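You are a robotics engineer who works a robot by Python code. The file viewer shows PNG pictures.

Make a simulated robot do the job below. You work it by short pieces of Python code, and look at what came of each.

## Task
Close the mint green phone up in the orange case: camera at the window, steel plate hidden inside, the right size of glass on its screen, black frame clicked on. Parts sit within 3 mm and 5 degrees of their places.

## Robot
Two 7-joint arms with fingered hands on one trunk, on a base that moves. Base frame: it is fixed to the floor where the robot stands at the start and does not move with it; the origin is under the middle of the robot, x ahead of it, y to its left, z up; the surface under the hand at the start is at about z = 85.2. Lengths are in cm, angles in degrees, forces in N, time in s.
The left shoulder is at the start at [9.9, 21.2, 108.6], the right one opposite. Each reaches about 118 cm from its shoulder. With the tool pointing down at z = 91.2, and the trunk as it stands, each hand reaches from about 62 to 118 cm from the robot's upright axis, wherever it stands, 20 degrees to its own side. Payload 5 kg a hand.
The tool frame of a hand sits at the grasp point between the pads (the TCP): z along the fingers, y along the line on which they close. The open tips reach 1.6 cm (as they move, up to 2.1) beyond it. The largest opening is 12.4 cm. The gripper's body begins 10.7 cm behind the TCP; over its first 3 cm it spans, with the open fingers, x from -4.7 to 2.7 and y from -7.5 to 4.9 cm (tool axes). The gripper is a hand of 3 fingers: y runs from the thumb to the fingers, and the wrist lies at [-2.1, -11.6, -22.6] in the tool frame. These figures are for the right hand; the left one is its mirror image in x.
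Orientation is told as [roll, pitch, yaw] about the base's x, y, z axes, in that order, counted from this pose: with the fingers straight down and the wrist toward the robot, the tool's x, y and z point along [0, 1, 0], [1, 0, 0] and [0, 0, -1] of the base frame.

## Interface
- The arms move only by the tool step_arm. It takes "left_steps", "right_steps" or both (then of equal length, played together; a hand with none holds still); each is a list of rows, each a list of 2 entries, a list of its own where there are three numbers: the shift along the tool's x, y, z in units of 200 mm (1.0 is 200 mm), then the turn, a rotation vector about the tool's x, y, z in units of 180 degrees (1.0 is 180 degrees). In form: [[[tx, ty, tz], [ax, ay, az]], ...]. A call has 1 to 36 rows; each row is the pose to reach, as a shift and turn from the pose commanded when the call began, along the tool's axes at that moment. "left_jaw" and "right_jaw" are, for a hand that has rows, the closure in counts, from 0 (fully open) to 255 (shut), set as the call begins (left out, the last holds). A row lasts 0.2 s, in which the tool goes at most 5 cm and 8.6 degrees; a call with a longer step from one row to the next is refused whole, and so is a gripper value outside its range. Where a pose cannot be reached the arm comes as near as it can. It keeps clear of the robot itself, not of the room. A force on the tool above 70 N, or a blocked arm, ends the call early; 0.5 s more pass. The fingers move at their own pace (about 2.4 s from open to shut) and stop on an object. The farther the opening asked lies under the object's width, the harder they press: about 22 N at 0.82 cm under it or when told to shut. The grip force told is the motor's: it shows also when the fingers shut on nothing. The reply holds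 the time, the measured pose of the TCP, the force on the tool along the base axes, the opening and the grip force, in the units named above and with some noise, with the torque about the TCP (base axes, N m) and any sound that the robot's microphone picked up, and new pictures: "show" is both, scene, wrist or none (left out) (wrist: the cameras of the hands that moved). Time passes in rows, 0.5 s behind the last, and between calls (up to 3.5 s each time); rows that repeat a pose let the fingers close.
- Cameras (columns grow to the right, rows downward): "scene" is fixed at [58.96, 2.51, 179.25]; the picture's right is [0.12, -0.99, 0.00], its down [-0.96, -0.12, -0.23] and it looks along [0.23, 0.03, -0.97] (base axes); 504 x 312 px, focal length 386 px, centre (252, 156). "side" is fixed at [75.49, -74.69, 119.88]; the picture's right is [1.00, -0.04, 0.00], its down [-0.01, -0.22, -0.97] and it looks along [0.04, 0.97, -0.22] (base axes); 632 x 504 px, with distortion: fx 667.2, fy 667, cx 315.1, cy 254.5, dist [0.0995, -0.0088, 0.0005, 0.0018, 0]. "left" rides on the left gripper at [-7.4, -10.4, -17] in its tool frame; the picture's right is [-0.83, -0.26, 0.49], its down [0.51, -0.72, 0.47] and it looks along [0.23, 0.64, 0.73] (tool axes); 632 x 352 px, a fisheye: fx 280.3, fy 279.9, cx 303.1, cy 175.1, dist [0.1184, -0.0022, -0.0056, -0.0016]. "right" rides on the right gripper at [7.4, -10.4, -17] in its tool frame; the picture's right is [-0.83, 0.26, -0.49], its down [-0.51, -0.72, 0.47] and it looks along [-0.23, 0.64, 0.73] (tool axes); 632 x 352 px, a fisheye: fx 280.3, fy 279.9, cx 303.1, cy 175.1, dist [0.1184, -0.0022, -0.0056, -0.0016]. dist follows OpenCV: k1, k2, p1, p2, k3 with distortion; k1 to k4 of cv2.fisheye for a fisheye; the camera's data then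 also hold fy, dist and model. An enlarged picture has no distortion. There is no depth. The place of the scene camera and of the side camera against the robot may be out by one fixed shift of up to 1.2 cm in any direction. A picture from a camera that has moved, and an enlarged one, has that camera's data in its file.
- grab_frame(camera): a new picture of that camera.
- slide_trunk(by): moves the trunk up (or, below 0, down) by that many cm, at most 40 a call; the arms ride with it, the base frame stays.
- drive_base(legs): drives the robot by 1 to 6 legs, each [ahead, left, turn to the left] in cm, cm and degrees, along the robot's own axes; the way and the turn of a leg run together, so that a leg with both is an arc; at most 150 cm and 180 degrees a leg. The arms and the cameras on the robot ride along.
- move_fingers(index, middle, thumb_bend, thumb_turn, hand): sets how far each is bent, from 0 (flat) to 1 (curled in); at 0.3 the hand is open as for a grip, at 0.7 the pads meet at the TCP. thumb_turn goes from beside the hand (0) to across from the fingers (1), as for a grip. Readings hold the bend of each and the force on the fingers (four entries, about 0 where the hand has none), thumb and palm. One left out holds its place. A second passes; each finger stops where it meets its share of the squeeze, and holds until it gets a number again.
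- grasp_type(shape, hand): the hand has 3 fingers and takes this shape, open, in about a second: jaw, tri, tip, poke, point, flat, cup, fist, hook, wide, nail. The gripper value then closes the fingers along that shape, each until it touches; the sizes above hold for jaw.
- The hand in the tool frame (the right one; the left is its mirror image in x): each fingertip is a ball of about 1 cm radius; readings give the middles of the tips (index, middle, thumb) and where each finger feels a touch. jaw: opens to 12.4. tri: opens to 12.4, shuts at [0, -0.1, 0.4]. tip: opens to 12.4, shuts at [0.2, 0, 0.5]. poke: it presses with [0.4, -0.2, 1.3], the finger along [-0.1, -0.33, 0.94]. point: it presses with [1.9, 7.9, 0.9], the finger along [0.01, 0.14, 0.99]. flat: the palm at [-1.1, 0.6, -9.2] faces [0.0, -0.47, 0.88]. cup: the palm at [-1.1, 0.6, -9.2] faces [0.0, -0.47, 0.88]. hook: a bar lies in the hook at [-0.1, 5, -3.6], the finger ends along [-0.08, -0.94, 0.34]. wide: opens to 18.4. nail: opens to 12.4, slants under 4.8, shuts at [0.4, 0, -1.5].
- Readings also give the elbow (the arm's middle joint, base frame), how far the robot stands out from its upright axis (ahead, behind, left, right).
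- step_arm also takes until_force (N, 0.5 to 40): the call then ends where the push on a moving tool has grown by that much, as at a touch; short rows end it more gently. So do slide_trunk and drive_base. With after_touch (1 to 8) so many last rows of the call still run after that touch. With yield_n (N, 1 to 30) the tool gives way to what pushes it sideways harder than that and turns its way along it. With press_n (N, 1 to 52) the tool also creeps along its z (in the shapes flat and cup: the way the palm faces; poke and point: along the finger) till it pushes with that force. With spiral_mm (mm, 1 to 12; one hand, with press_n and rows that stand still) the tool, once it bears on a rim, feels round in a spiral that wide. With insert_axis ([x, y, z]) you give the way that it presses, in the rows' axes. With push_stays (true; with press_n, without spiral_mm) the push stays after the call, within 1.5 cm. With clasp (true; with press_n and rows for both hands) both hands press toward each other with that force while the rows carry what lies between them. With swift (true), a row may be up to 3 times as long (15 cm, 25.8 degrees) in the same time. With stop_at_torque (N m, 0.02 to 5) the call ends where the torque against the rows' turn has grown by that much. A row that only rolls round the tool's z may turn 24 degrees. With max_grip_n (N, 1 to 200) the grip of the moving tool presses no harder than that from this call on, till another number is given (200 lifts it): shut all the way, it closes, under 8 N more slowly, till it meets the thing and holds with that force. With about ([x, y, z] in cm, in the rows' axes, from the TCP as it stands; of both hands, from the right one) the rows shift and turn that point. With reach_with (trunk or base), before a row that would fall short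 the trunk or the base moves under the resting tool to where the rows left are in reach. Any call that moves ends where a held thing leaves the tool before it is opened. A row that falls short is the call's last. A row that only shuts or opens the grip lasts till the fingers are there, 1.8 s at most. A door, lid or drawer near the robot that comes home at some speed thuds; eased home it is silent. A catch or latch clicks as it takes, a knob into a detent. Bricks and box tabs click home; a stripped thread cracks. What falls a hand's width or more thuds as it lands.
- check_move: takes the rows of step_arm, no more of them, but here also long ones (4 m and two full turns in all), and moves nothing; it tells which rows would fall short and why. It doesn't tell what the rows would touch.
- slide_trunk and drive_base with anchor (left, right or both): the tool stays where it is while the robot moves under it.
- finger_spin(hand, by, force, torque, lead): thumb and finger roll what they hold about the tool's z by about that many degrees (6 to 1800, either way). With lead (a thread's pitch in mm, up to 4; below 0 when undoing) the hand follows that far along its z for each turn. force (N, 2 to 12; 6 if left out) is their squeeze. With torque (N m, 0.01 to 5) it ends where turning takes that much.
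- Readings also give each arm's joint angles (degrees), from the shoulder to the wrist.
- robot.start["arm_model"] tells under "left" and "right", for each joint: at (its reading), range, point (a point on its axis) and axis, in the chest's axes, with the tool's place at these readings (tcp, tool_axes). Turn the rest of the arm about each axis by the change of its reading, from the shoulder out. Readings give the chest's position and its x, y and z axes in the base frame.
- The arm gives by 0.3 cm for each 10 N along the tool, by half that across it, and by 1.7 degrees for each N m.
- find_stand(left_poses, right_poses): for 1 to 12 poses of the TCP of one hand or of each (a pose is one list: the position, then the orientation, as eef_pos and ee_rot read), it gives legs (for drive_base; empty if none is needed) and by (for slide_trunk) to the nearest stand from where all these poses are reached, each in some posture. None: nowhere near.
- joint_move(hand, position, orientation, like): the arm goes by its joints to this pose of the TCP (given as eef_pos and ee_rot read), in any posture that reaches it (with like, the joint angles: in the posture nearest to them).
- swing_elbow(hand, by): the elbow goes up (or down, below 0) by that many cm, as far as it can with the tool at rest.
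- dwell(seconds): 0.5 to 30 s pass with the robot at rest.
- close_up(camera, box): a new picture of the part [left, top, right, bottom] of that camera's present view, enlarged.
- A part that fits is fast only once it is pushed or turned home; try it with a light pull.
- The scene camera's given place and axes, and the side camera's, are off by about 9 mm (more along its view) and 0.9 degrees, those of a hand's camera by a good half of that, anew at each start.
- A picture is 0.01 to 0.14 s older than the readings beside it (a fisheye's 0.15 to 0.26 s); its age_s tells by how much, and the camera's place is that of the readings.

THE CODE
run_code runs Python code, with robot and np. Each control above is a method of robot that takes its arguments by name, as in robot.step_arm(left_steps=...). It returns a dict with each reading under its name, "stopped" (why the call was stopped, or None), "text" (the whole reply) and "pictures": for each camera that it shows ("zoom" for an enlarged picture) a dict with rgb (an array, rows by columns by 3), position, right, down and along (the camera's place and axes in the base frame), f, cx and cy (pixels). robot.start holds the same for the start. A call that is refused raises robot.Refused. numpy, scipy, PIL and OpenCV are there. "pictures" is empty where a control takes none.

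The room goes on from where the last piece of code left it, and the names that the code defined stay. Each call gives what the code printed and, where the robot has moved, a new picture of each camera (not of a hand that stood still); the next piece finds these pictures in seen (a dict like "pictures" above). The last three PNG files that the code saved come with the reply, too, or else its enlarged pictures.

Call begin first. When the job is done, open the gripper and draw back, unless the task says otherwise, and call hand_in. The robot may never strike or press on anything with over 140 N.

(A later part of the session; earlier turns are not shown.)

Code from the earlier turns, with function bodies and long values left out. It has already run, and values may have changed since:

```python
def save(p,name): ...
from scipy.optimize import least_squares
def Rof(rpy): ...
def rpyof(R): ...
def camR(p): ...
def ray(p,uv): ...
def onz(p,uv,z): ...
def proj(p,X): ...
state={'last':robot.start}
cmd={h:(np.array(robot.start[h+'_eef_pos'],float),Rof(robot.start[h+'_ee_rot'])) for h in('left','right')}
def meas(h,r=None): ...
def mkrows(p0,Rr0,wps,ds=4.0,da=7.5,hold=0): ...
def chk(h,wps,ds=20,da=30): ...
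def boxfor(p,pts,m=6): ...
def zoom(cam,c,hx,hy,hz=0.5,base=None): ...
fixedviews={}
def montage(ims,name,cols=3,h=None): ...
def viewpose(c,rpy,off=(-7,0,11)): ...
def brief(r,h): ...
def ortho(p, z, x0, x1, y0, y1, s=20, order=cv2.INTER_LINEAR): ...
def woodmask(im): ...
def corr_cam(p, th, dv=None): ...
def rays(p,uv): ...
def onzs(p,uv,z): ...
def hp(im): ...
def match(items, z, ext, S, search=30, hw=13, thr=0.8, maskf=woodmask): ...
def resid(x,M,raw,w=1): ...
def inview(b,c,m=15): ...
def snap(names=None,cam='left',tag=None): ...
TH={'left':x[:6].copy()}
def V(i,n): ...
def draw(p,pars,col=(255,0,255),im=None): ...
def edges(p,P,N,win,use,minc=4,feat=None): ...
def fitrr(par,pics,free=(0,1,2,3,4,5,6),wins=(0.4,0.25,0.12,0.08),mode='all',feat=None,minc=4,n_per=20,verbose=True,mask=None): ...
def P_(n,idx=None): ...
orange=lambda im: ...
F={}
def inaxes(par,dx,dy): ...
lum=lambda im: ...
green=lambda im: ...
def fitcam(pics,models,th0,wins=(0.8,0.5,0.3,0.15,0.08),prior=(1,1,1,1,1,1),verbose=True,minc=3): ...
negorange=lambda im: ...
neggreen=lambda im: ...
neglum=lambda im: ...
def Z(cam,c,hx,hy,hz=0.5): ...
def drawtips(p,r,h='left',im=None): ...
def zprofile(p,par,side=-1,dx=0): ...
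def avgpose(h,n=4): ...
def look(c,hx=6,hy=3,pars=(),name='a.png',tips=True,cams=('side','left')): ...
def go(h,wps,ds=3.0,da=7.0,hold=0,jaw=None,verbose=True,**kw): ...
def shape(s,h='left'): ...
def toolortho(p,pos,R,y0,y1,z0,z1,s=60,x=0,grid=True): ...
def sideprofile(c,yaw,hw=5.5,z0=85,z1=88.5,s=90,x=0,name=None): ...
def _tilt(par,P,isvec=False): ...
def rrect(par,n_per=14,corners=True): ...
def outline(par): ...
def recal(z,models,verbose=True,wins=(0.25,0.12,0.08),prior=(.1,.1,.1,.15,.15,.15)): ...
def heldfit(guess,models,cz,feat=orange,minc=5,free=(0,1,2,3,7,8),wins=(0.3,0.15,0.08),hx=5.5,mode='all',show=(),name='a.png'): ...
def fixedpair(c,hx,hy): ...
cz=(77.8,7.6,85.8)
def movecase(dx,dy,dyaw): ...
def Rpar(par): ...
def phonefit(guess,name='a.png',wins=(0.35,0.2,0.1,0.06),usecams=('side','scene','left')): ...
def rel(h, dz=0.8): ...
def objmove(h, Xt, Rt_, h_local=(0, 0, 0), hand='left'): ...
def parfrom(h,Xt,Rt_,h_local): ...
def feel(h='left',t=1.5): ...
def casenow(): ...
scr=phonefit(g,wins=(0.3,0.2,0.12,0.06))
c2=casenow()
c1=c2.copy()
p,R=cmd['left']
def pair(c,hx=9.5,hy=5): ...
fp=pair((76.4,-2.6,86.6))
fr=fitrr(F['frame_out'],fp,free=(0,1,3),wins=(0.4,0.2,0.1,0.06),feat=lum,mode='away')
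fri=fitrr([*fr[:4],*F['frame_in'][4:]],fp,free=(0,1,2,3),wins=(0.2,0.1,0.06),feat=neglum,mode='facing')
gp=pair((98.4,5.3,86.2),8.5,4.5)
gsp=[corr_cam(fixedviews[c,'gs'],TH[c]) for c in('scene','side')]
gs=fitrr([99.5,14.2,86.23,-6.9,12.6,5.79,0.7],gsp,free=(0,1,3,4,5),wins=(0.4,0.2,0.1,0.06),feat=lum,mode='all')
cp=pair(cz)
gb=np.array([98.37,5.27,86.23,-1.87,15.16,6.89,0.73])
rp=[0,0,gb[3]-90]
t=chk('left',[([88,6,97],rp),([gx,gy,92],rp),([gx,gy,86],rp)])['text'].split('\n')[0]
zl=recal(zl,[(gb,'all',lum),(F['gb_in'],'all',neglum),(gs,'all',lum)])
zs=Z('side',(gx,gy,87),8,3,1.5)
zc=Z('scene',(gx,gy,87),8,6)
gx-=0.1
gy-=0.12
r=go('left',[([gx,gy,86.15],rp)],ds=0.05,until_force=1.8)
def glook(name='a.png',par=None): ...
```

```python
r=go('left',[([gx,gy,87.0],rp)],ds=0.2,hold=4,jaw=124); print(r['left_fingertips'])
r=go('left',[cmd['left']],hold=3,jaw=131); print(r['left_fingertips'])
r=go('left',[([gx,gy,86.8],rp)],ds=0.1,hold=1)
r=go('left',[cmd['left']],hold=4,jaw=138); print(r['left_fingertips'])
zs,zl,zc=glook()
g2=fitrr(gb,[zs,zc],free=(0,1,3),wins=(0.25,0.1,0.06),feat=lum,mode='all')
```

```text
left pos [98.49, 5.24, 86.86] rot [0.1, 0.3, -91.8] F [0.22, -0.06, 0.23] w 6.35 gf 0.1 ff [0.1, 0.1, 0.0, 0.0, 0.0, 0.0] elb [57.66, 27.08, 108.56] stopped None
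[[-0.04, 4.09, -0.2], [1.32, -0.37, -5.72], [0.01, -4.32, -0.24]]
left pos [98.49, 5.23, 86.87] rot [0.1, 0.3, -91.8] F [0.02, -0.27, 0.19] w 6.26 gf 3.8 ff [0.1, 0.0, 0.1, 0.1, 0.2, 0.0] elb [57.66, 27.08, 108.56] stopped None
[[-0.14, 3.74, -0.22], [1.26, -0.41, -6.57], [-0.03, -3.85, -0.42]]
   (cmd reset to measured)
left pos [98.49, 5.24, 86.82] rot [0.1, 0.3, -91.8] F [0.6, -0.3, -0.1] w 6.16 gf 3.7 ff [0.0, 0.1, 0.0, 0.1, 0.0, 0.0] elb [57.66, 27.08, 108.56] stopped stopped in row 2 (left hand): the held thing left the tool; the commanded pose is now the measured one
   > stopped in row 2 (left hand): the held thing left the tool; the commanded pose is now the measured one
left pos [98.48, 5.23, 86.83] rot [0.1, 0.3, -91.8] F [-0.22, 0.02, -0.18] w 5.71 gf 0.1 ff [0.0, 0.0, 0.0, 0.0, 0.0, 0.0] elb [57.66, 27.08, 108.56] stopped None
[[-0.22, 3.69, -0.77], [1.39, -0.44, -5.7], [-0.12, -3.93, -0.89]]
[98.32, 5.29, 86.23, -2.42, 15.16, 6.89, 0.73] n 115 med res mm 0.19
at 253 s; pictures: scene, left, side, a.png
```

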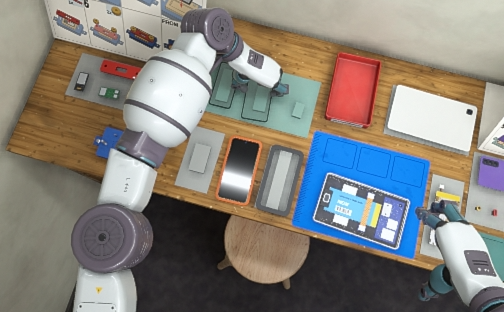

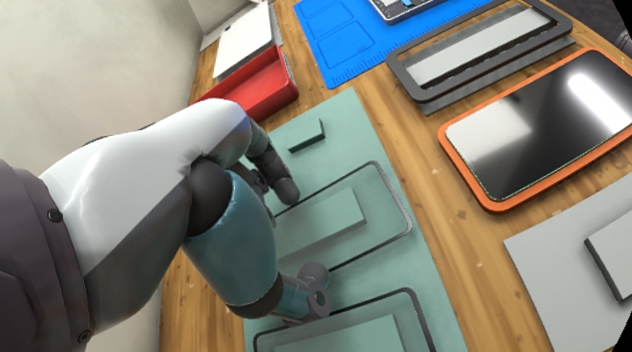

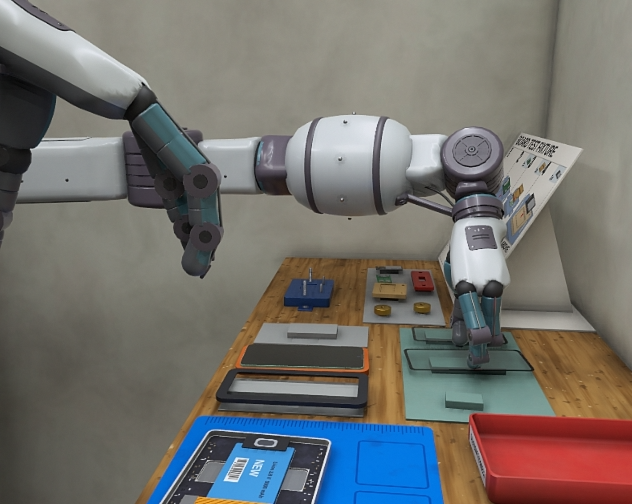

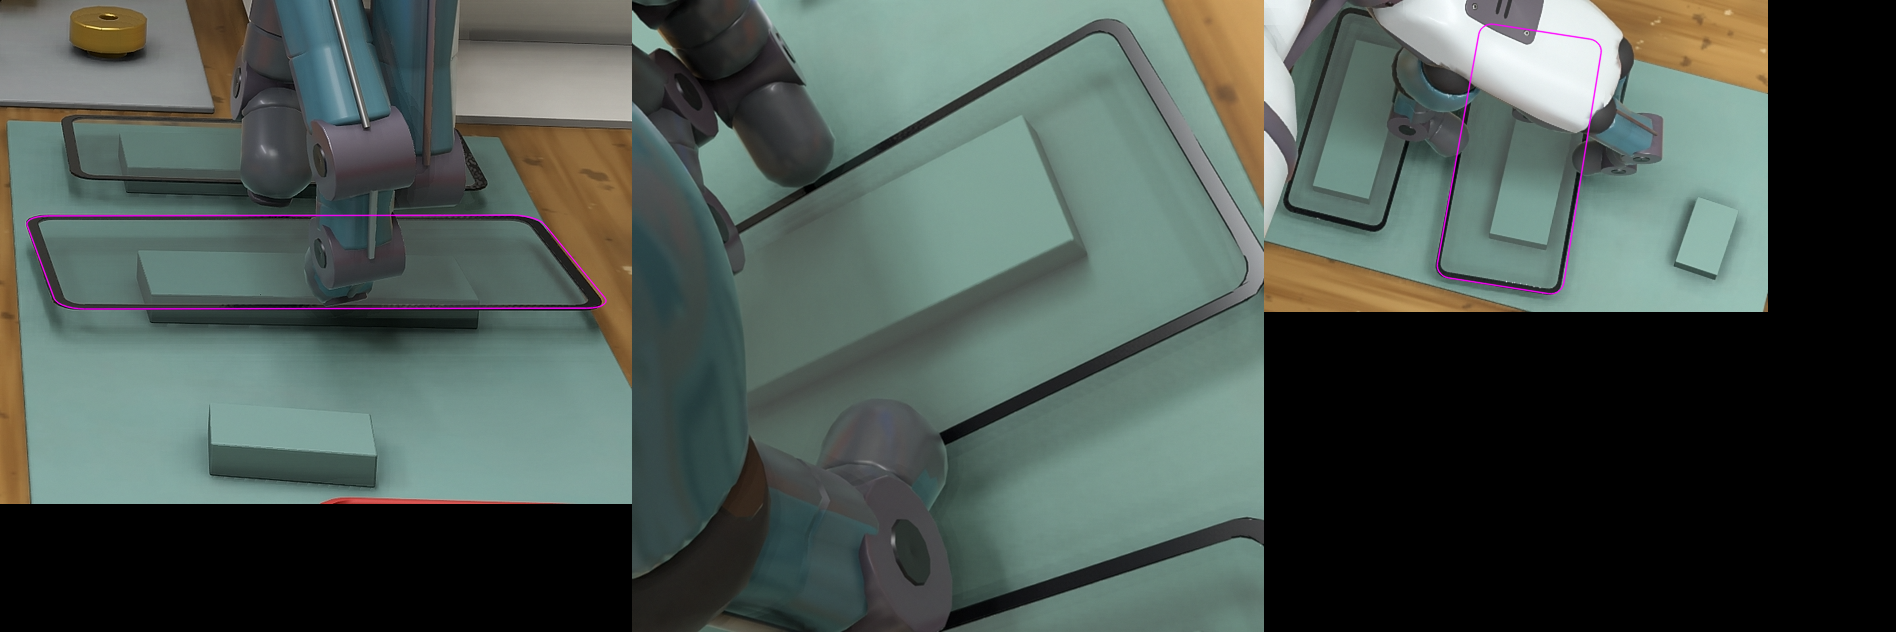

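```python
gb[:2]=g2[:2]; gb[3]=-2.2
gx,gy=gx,gy+0.03
r=go('left',[([gx,gy,87.6],rp)],ds=0.3,hold=1)
r=go('left',[cmd['left']],hold=3,jaw=126)
r=go('left',[cmd['left']],hold=3,jaw=135); print(r['left_fingertips'])
r=go('left',[([gx,gy,86.9],rp)],ds=0.2,hold=1)
r=go('left',[([gx,gy,86.1],rp)],ds=0.05,until_force=1.8); print(cmd['left'][0],r['left_fingertips']); feel()
zs,zl,zc=glook()
z=Z('side',(gb[0],gb[1],86.4),3,3,1); save(z,'b.png')
```

```text
left pos [98.38, 5.27, 87.72] rot [0.1, 0.3, -91.8] F [-0.2, 0.8, -0.3] w 5.71 gf 0.0 ff [0.0, 0.0, 0.0, 0.1, 0.0, 0.0] elb [57.52, 26.95, 108.68] stopped None
left pos [98.38, 5.26, 87.67] rot [0.1, 0.3, -91.8] F [0.08, -0.09, 0.01] w 6.24 gf 0.0 ff [0.1, 0.0, 0.0, 0.0, 0.0, 0.0] elb [57.52, 26.95, 108.68] stopped None
left pos [98.38, 5.27, 87.67] rot [0.1, 0.3, -91.8] F [0.15, 0.32, -0.1] w 5.89 gf 0.0 ff [0.0, 0.0, 0.0, 0.1, 0.0, 0.0] elb [57.52, 26.95, 108.68] stopped None
[[-0.14, 3.93, -0.58], [1.31, -0.5, -5.63], [-0.07, -3.92, -0.7]]
left pos [98.33, 5.2, 86.96] rot [0.1, 0.3, -91.8] F [0.2, 0.1, -0.5] w 5.89 gf 0.2 ff [0.0, 0.0, 0.1, 0.0, 0.1, 0.0] elb [57.86, 26.81, 108.48] stopped None
left pos [98.44, 5.16, 86.44] rot [0.1, 0.2, -91.8] F [-0.6, -0.5, 0.7] w 5.83 gf 0.0 ff [0.3, 0.0, 0.0, 0.0, 0.0, 0.0] elb [57.48, 26.95, 108.19] stopped stopped in row 15 (left hand): the force on the tool changed by as much as was asked; the commanded pose now lies on the row's line, as far along as the tool got
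[98.44  5.17 86.44] [[-0.14, 3.93, -0.58], [1.31, -0.5, -5.63], [-0.17, -3.98, -0.81]]
F [-0.05, -0.23, -0.02] M [-0.02, -0.01, -0.01] [98.44, 5.15, 86.45] None
at 263 s; pictures: scene, left, side, a.png, b.png
```

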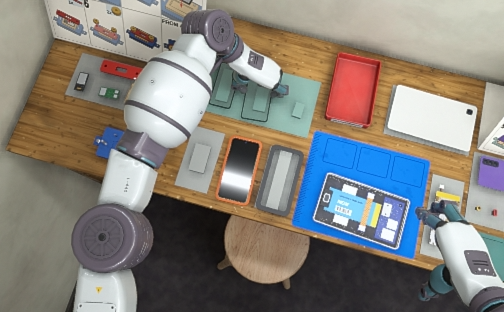

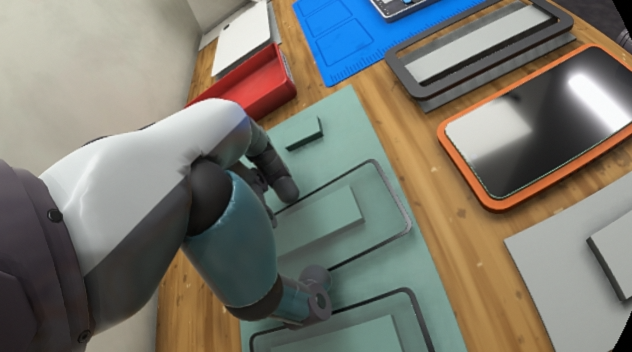

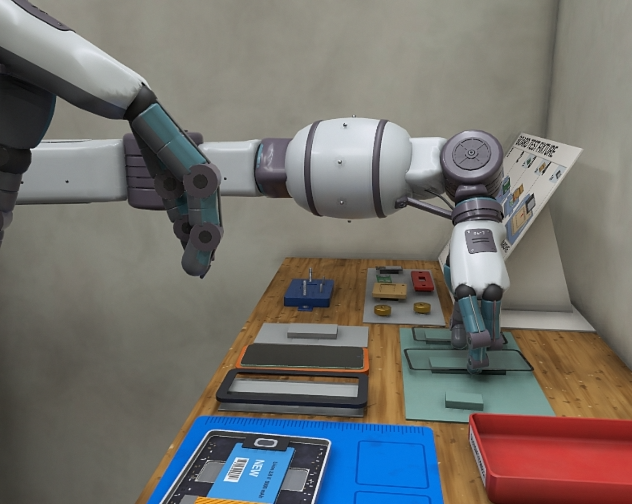

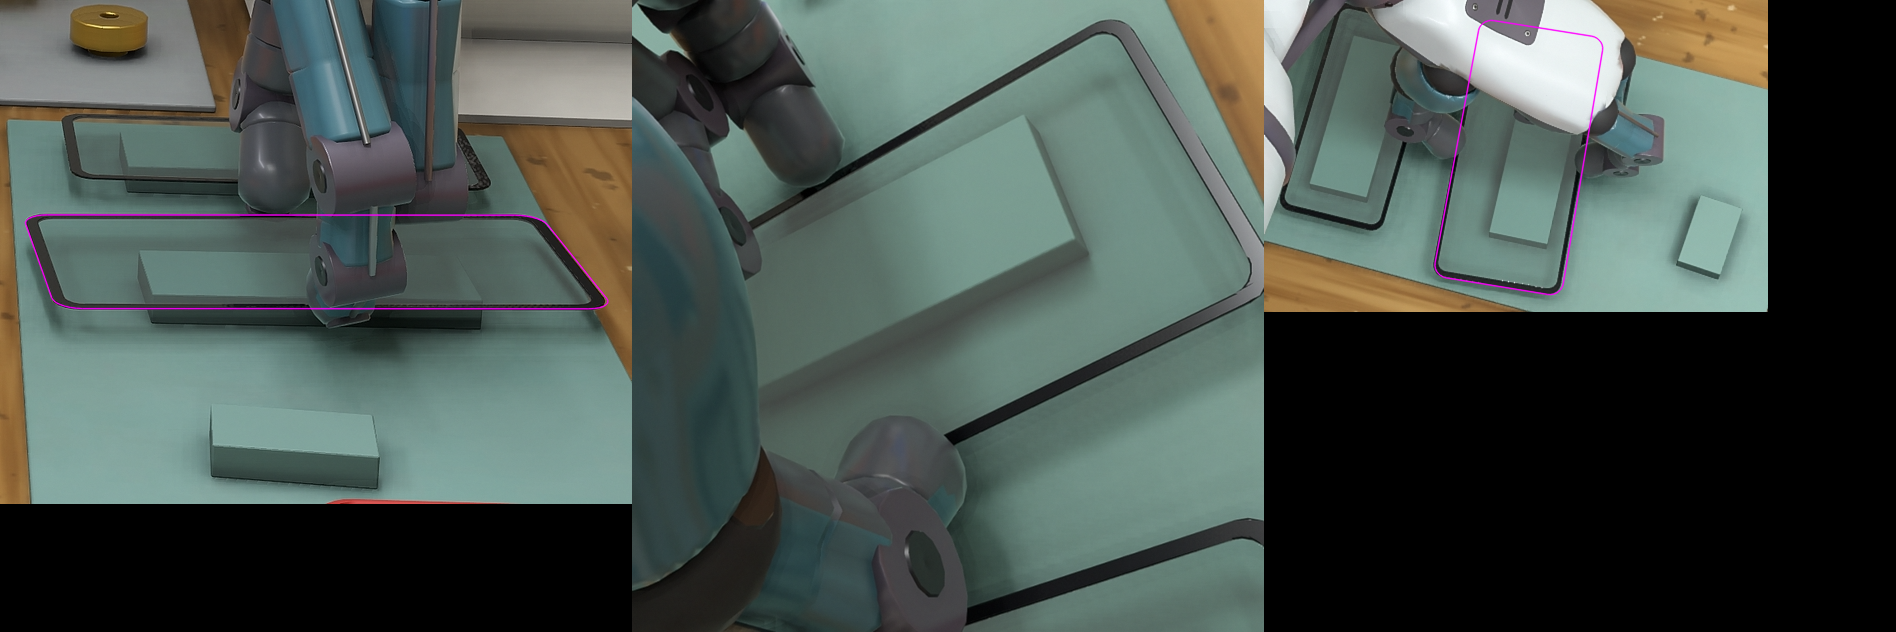

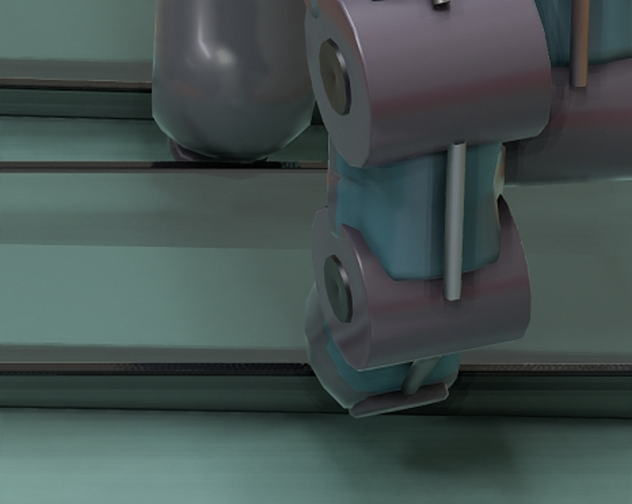

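```python
for i in range(3):
    r=go('left',[(cmd['left'][0]+[0,0,-0.1],rp)],hold=3)
    ff=r['left_finger forces']
    if ff[0]>0.35 and ff[4]>0.35: break
print(cmd['left'][0],r['left_fingertips'])
z=Z('side',(gb[0],gb[1],86.4),3,3,1); save(z,'b.png')
```

```text
left pos [98.4, 5.19, 86.35] rot [0.1, 0.3, -91.8] F [-0.06, 0.15, 1.64] w 5.83 gf 0.1 ff [0.8, 0.0, 0.0, 0.1, 1.2, 0.1] elb [57.72, 26.85, 108.27] stopped None
   > left_touch: [[-0.09, 3.4, 0.05], -, [-0.05, -3.57, 0.12]]
[98.44  5.17 86.34] [[-0.14, 3.93, -0.58], [1.31, -0.5, -5.63], [-0.05, -4.05, -0.87]]
at 264 s; pictures: scene, side, b.png
```

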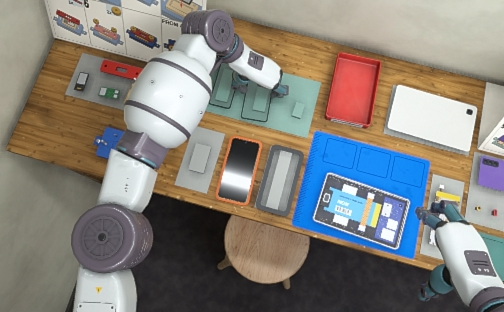

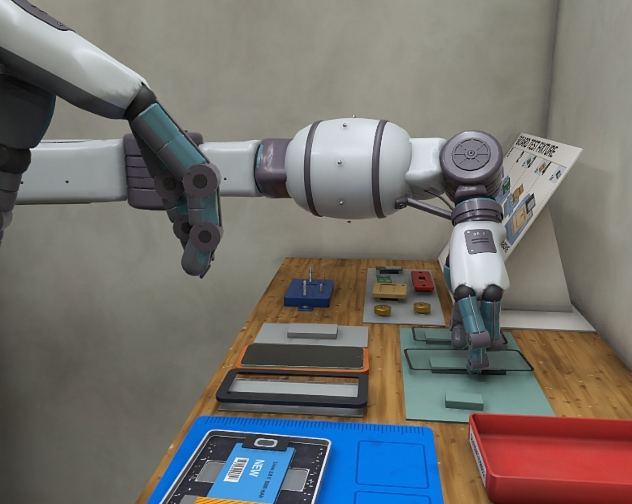

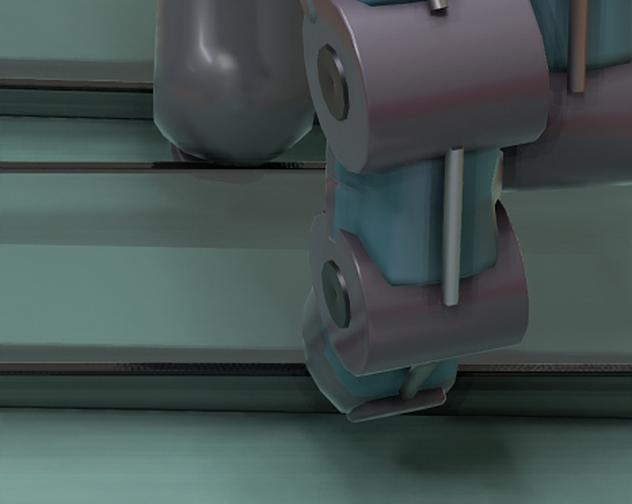

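```python
r=go('left',[cmd['left']],hold=8,jaw=160,max_grip_n=4); print(r['left_fingertips'],r['left_force'])
r=go('left',[([gx,gy,86.85],rp)],ds=0.12,hold=3); print(r['left_fingertips'])
for i in range(2):
    r=robot.dwell(seconds=2); state['last']=r; brief(r,'left')
zs,zl,zc=glook()
z=Z('side',(gb[0],gb[1],86.6),3,3,1); save(z,'b.png')
```

```text
left pos [98.41, 5.16, 86.31] rot [0.1, 0.2, -91.8] F [-0.13, -0.1, 1.0] w 5.57 gf 3.5 ff [6.6, 0.0, 0.0, 0.0, 6.7, 0.0] elb [57.72, 26.85, 108.27] stopped None
   > left_touch: [[0.24, 3.58, 0.14], -, [-0.59, -3.44, -0.12]]
[[-0.23, 3.86, -0.81], [1.27, -0.36, -6.67], [-0.2, -3.67, -1.1]] [-0.5, -0.1, 0.4]
left pos [98.34, 5.19, 86.76] rot [0.1, 0.3, -91.8] F [-0.22, 0.12, 0.02] w 5.57 gf 3.9 ff [7.3, 0.0, 0.0, 0.0, 6.4, 0.0] elb [57.53, 26.89, 108.43] stopped None
   > left_touch: [[0.21, 3.48, 0.13], -, [-0.63, -3.42, -0.11]]
[[-0.23, 3.86, -0.81], [1.27, -0.36, -6.67], [-0.2, -3.67, -1.1]]
left pos [98.34, 5.19, 86.75] rot [0.1, 0.3, -91.8] F [-0.08, -0.11, -0.15] w 5.57 gf 3.6 ff [7.2, 0.0, 0.0, 0.0, 6.4, 0.1] elb [57.53, 26.89, 108.43] stopped None
   > left_touch: [[0.23, 3.5, 0.11], -, [-0.56, -3.37, -0.05]]
left pos [98.34, 5.19, 86.75] rot [0.1, 0.3, -91.8] F [0.22, 0.22, -0.35] w 5.57 gf 3.8 ff [7.2, 0.1, 0.0, 0.0, 6.2, 0.0] elb [57.53, 26.89, 108.43] stopped None
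   > left_touch: [[0.18, 3.57, 0.15], -, [-0.58, -3.34, -0.04]]
at 272 s; pictures: scene, left, side, a.png, b.png
```

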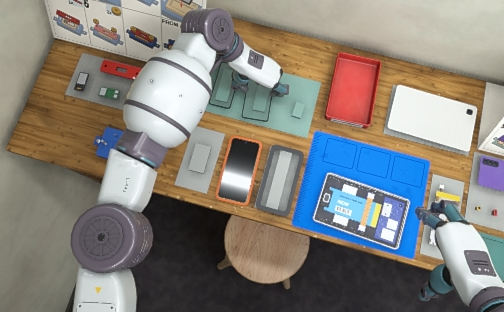

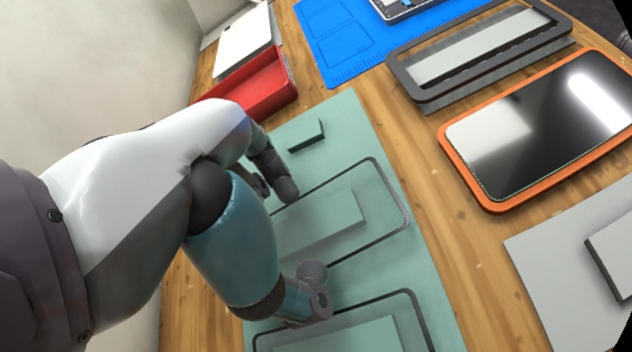

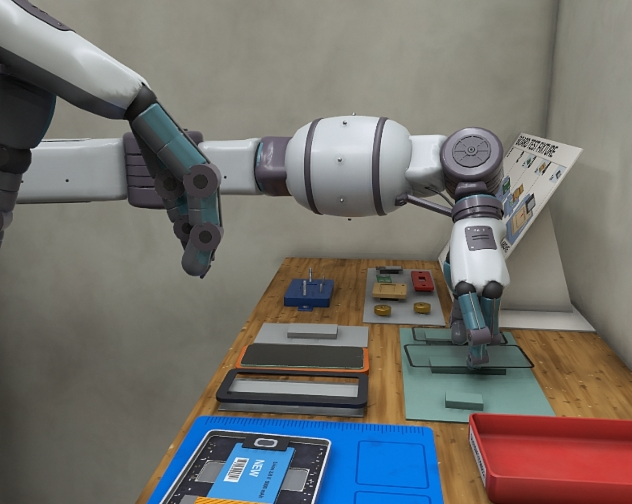

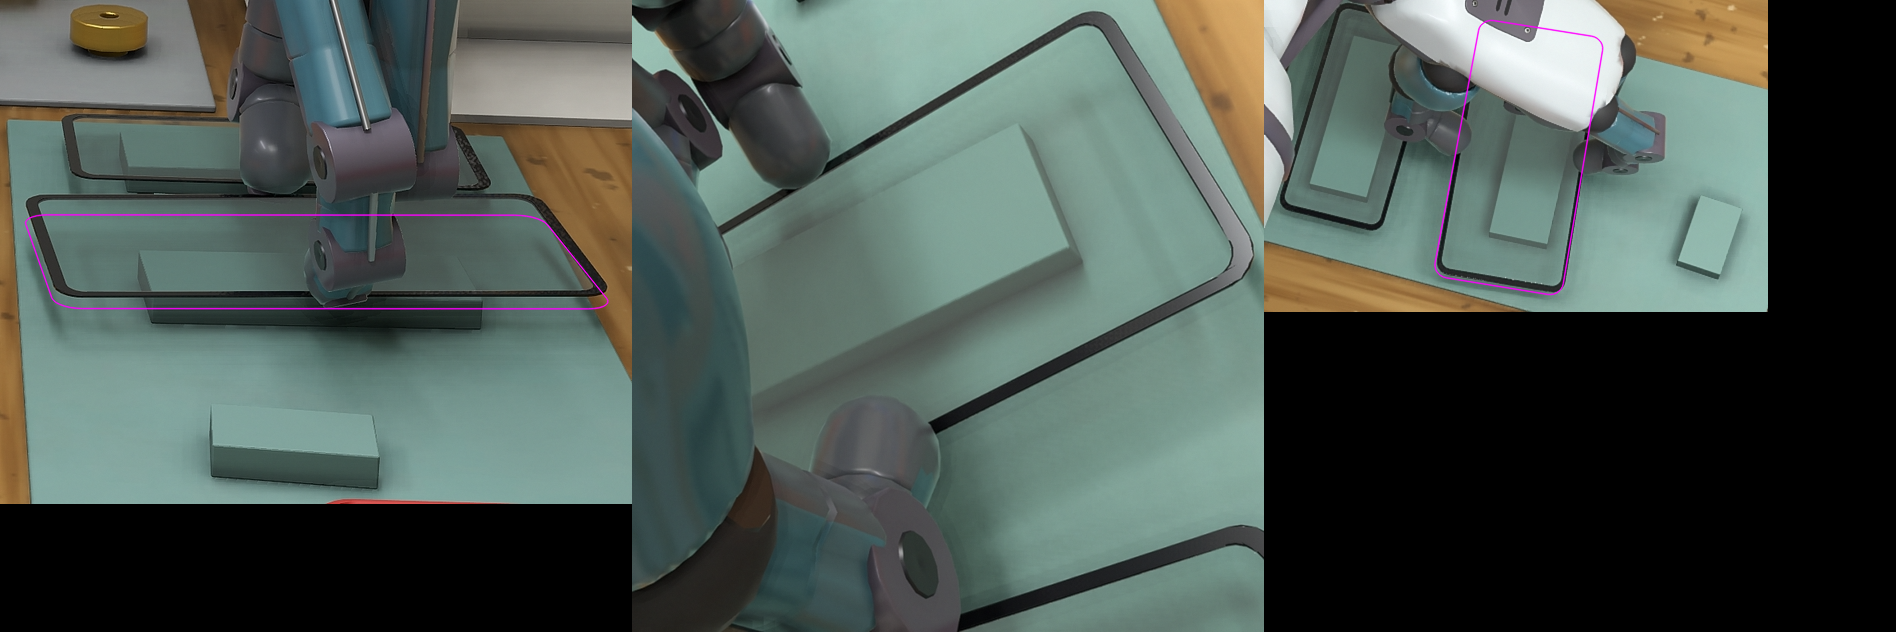

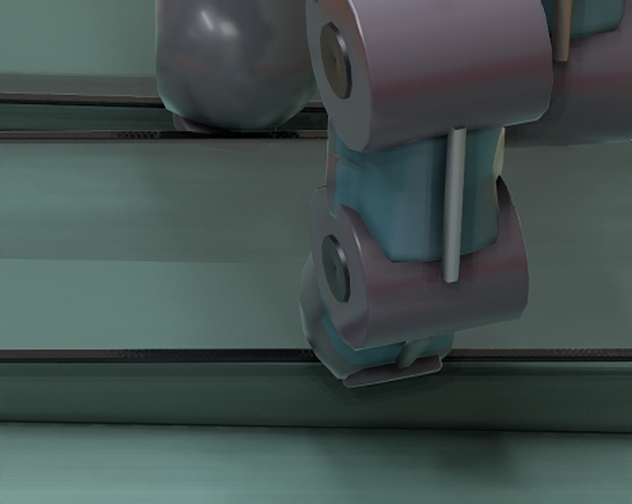

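```python
r=go('left',[([gx,gy,88.2],rp)],ds=0.3)
assert not r['stopped']
sc_=np.array([77.68,7.61,86.05,-5.88,15.48,7.08,0.77])
rp2=[0,-1.5,rp[2]+(sc_[3]-(-2.3))]
tx,ty=inaxes(sc_,gx-gb[0],gy-gb[1])
r=go('left',[([tx,ty,88.2],rp2)],ds=0.7,hold=1)
assert not r['stopped']
r=go('left',[([tx,ty,87.3],rp2)],ds=0.2,hold=3)
zs=Z('side',(77.7,7.6,86.8),8.6,3,1.2); zc=Z('scene',(77.7,7.6,86.6),8.8,5,0.5); zl=Z('left',(75,6.5,86.5),7,6)
g=np.array([77.68,7.61,87.25,-5.88,15.16,6.89,0.73,0,0])
montage([zs,zc,zl,draw(zs,[g]),draw(zc,[g]),draw(zl,[g,F['case_out']])],'a.png')
```

```text
left pos [98.33, 5.17, 88.07] rot [0.1, 0.3, -91.8] F [0.0, -0.7, -0.8] w 5.57 gf 4.3 ff [7.3, 0.0, 0.0, 0.0, 6.3, 0.0] elb [57.66, 26.62, 109.33] stopped None
   > left_touch: [[0.21, 3.53, 0.12], -, [-0.68, -3.39, -0.07]]
left pos [77.78, 7.45, 88.18] rot [-0.2, -1.6, -95.6] F [-0.4, -0.5, 0.5] w 5.57 gf 3.9 ff [7.9, 0.0, 0.1, 0.0, 6.9, 0.0] elb [48.63, 49.77, 109.04] stopped None
   > left_touch: [[0.17, 3.47, 0.13], -, [-0.54, -3.4, -0.1]]
left pos [77.73, 7.49, 87.3] rot [-0.2, -1.6, -95.6] F [-0.06, -0.09, -0.39] w 5.57 gf 3.8 ff [7.9, 0.0, 0.1, 0.0, 6.9, 0.1] elb [48.41, 49.73, 108.47] stopped None
   > left_touch: [[0.29, 3.51, 0.13], -, [-0.57, -3.44, -0.07]]
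at 281 s; pictures: scene, left, side, a.png
```

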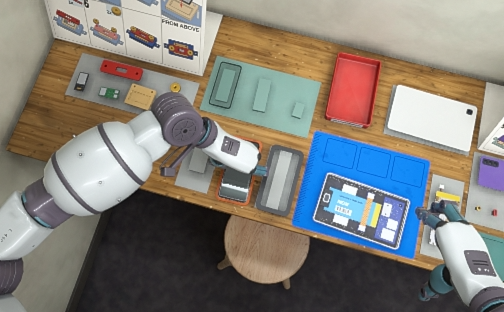

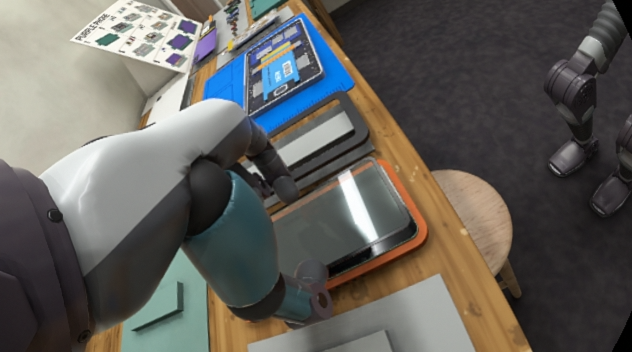

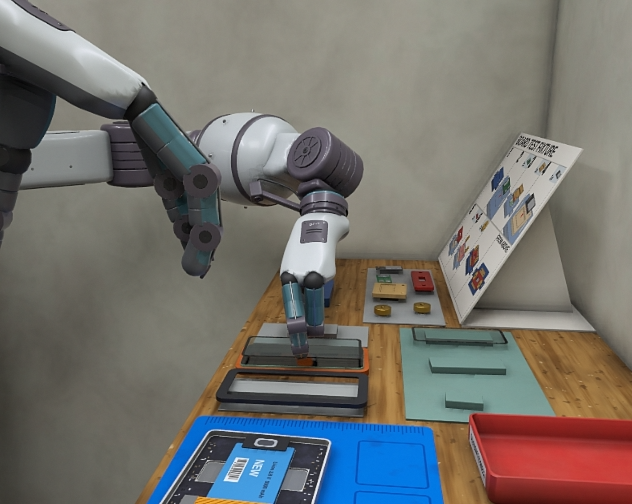

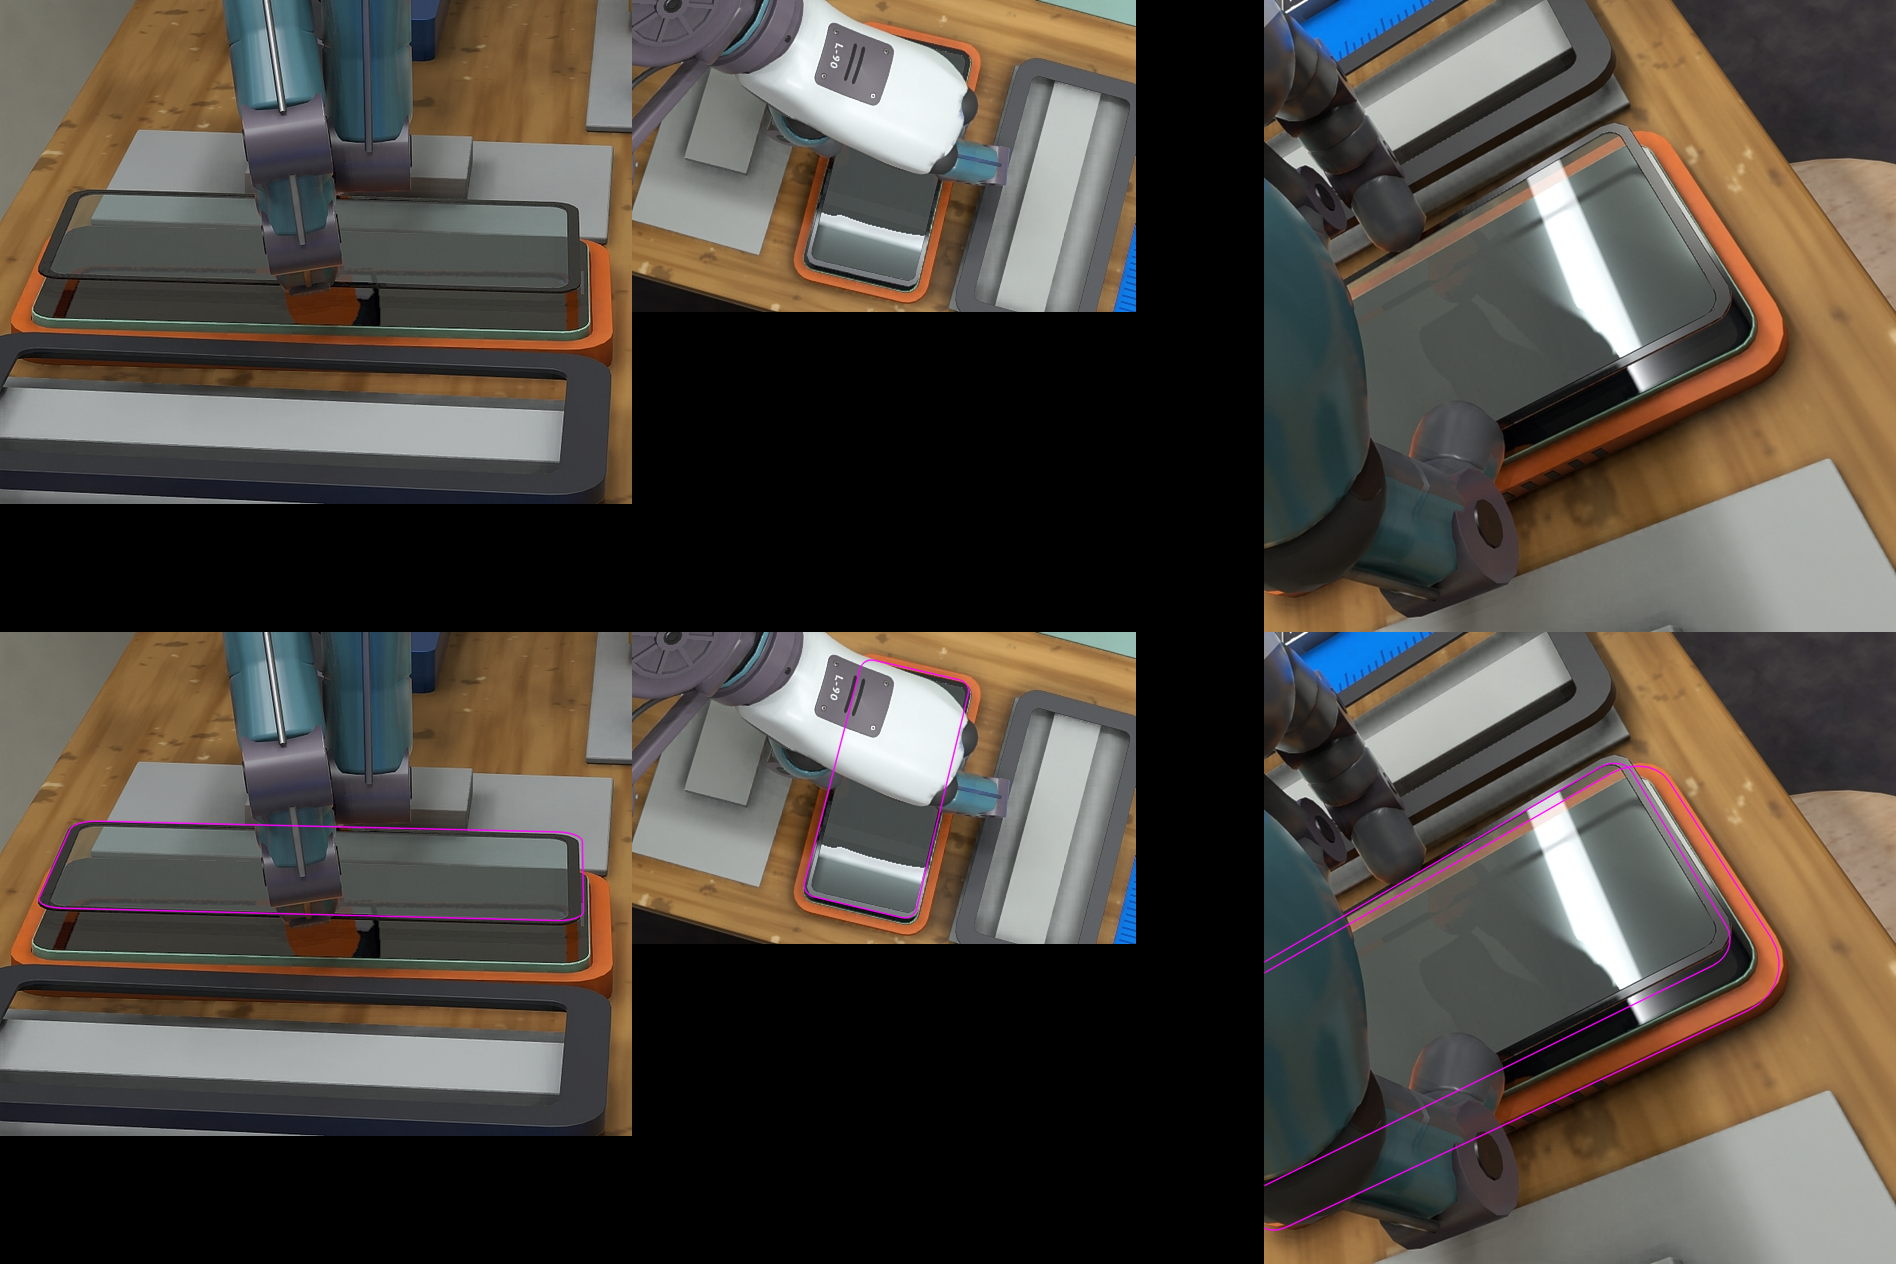

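```python
def fitmulti(pose,parts,pics,free=(0,1,2,3,4,5),wins=(0.15,0.1,0.06),minc=4,n_per=30,verbose=True):
    # pose: x,y,z,yaw,roll,pitch ; parts: (L,W,r,dz,mode,feat)
    pose=np.array(pose,float); free=list(free)
    mk=lambda q,pt:np.array([q[0],q[1],q[2]+pt[3],q[3],pt[0],pt[1],pt[2],q[4],q[5]])
    for win in wins:
        E=[]
        for pt in parts:
            P,N=rrect(mk(pose,pt),n_per)
            for p in pics:
                facing=((np.array(p['position'])-P)*N).sum(1)>0
                use={'all':np.ones(len(P),bool),'away':~facing,'facing':facing}[pt[4]]
                e=edges(p,P,N,win,use,minc,pt[5])
                if len(e): E.append((pt,p,e))
        def f(x):
            q=pose.copy(); q[free]=x; PP={id(pt):rrect(mk(q,pt),n_per)[0] for pt in parts}
            return np.concatenate([((proj(p,PP[id(pt)][e[:,0].astype(int)])-e[:,1:3])*e[:,3:5]).sum(1)/np.maximum(e[:,5],15) for pt,p,e in E])
        s=least_squares(f,pose[free],loss='cauchy',f_scale=win/5); pose[free]=s.x
    if verbose: print(np.round(pose,2).tolist(),'n',len(s.fun),'med mm',round(10*np.median(np.abs(s.fun)),3))
    return pose,[mk(pose,pt) for pt in parts]
gparts=[(15.16,6.89,0.73,0,'away',lum),(14.36,6.39,0.52,0,'all',neglum)]
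base_models=lambda:[(F['case_out'],'away',negorange),(F['case_out'],'facing',neglum),(fr,'away',lum),(sc_,'all',green)]
def glassfit(guess,wins=(0.15,0.1,0.06),name='a.png'):
    zs=Z('side',(77.7,7.6,86.6),8.6,3,1.2); zc=Z('scene',(77.7,7.6,86.4),8.8,5,0.5); zl=recal(Z('left',(75,6.5,86.5),7,6),base_models())
    q,pars=fitmulti(guess,gparts,[zs,zc,zl],wins=wins)
    d=Rpar(sc_).T@(q[:3]-sc_[:3]); print('glass rel. to screen',d,'yaw',round(q[3]-sc_[3],2))
    montage([zs,zc,zl,draw(zs,pars),draw(zc,pars),draw(zl,pars)],name); return q,pars
gq,gp_=glassfit([77.6,7.4,87.25,-5.88,0,0],wins=(0.2,0.12,0.08,0.06))
```

```text
cam shift [-0.1   0.06 -0.03 -0.08  0.   -0.03]
[77.63, 7.48, 87.22, -5.51, -0.27, 0.39] n 335 med mm 0.208
glass rel. to screen [-0.04 -0.13  1.17] yaw 0.37
at 281 s; pictures: a.png
```

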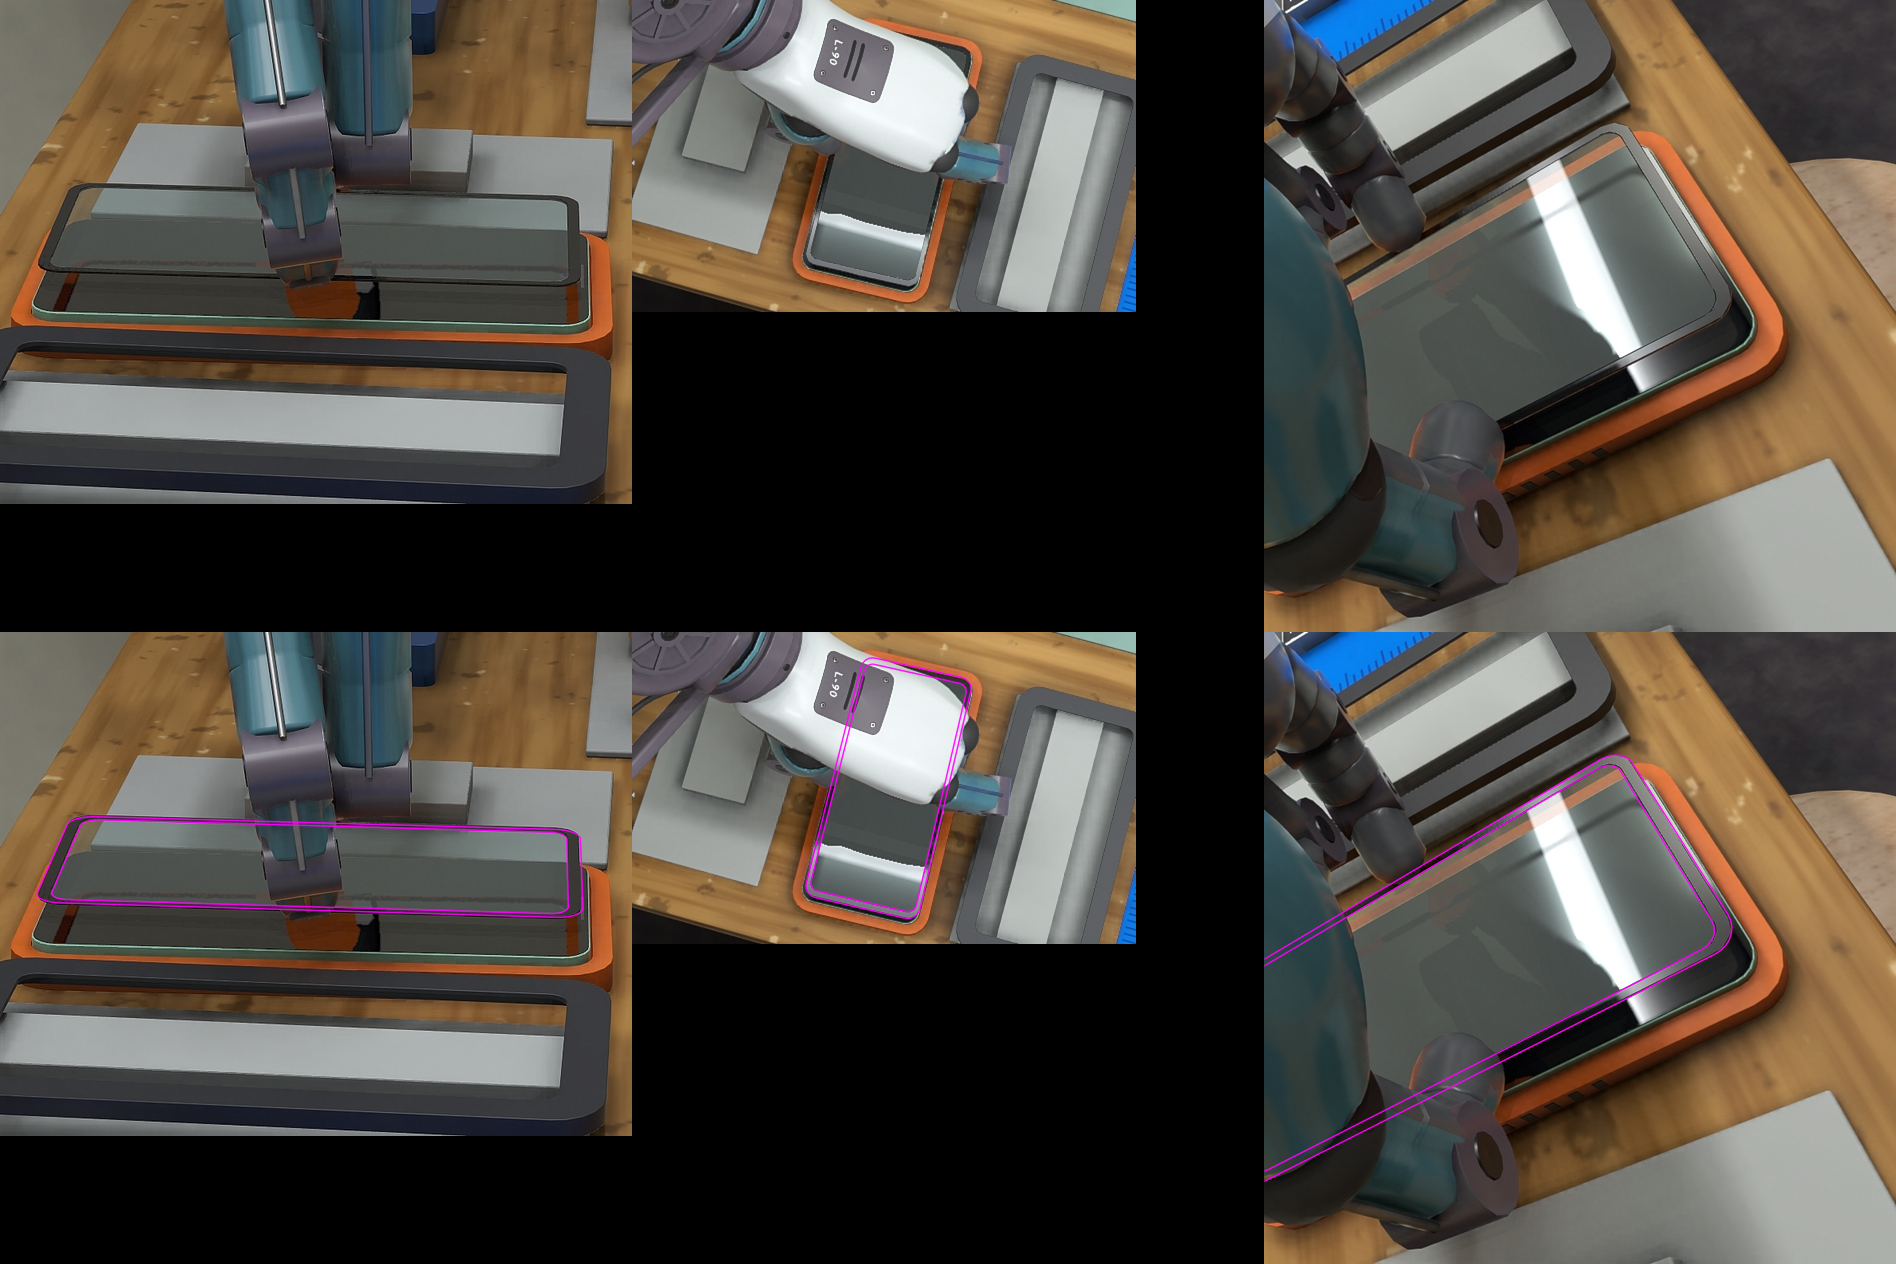

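```python
Xg=np.array([sc_[0],sc_[1],86.6]); Rg=Rpar(sc_)
p,R=objmove(gp_[0],Xg,Rg); print(p,rpyof(R))
r=go('left',[(p,R)],ds=0.12,hold=3)
gq,gp_=glassfit([*Xg,sc_[3],0,0],wins=(0.15,0.1,0.06))
```

```text
[77.84  7.61 86.68] [  0.39  -1.23 -95.83]
left pos [77.65, 7.46, 86.72] rot [0.2, -1.3, -95.7] F [0.08, -0.3, -0.28] w 5.57 gf 4.4 ff [8.1, 0.1, 0.0, 0.1, 6.9, 0.1] elb [48.71, 49.7, 108.57] stopped None
   > left_touch: [[0.19, 3.57, 0.08], -, [-0.6, -3.39, -0.1]]
cam shift [ 0.02  0.13 -0.09 -0.02  0.09  0.17]
[77.68, 7.63, 86.58, -5.91, 0.66, -0.05] n 355 med mm 0.239
glass rel. to screen [-0.    0.02  0.53] yaw -0.03
at 283 s; pictures: scene, left, side, a.png
```

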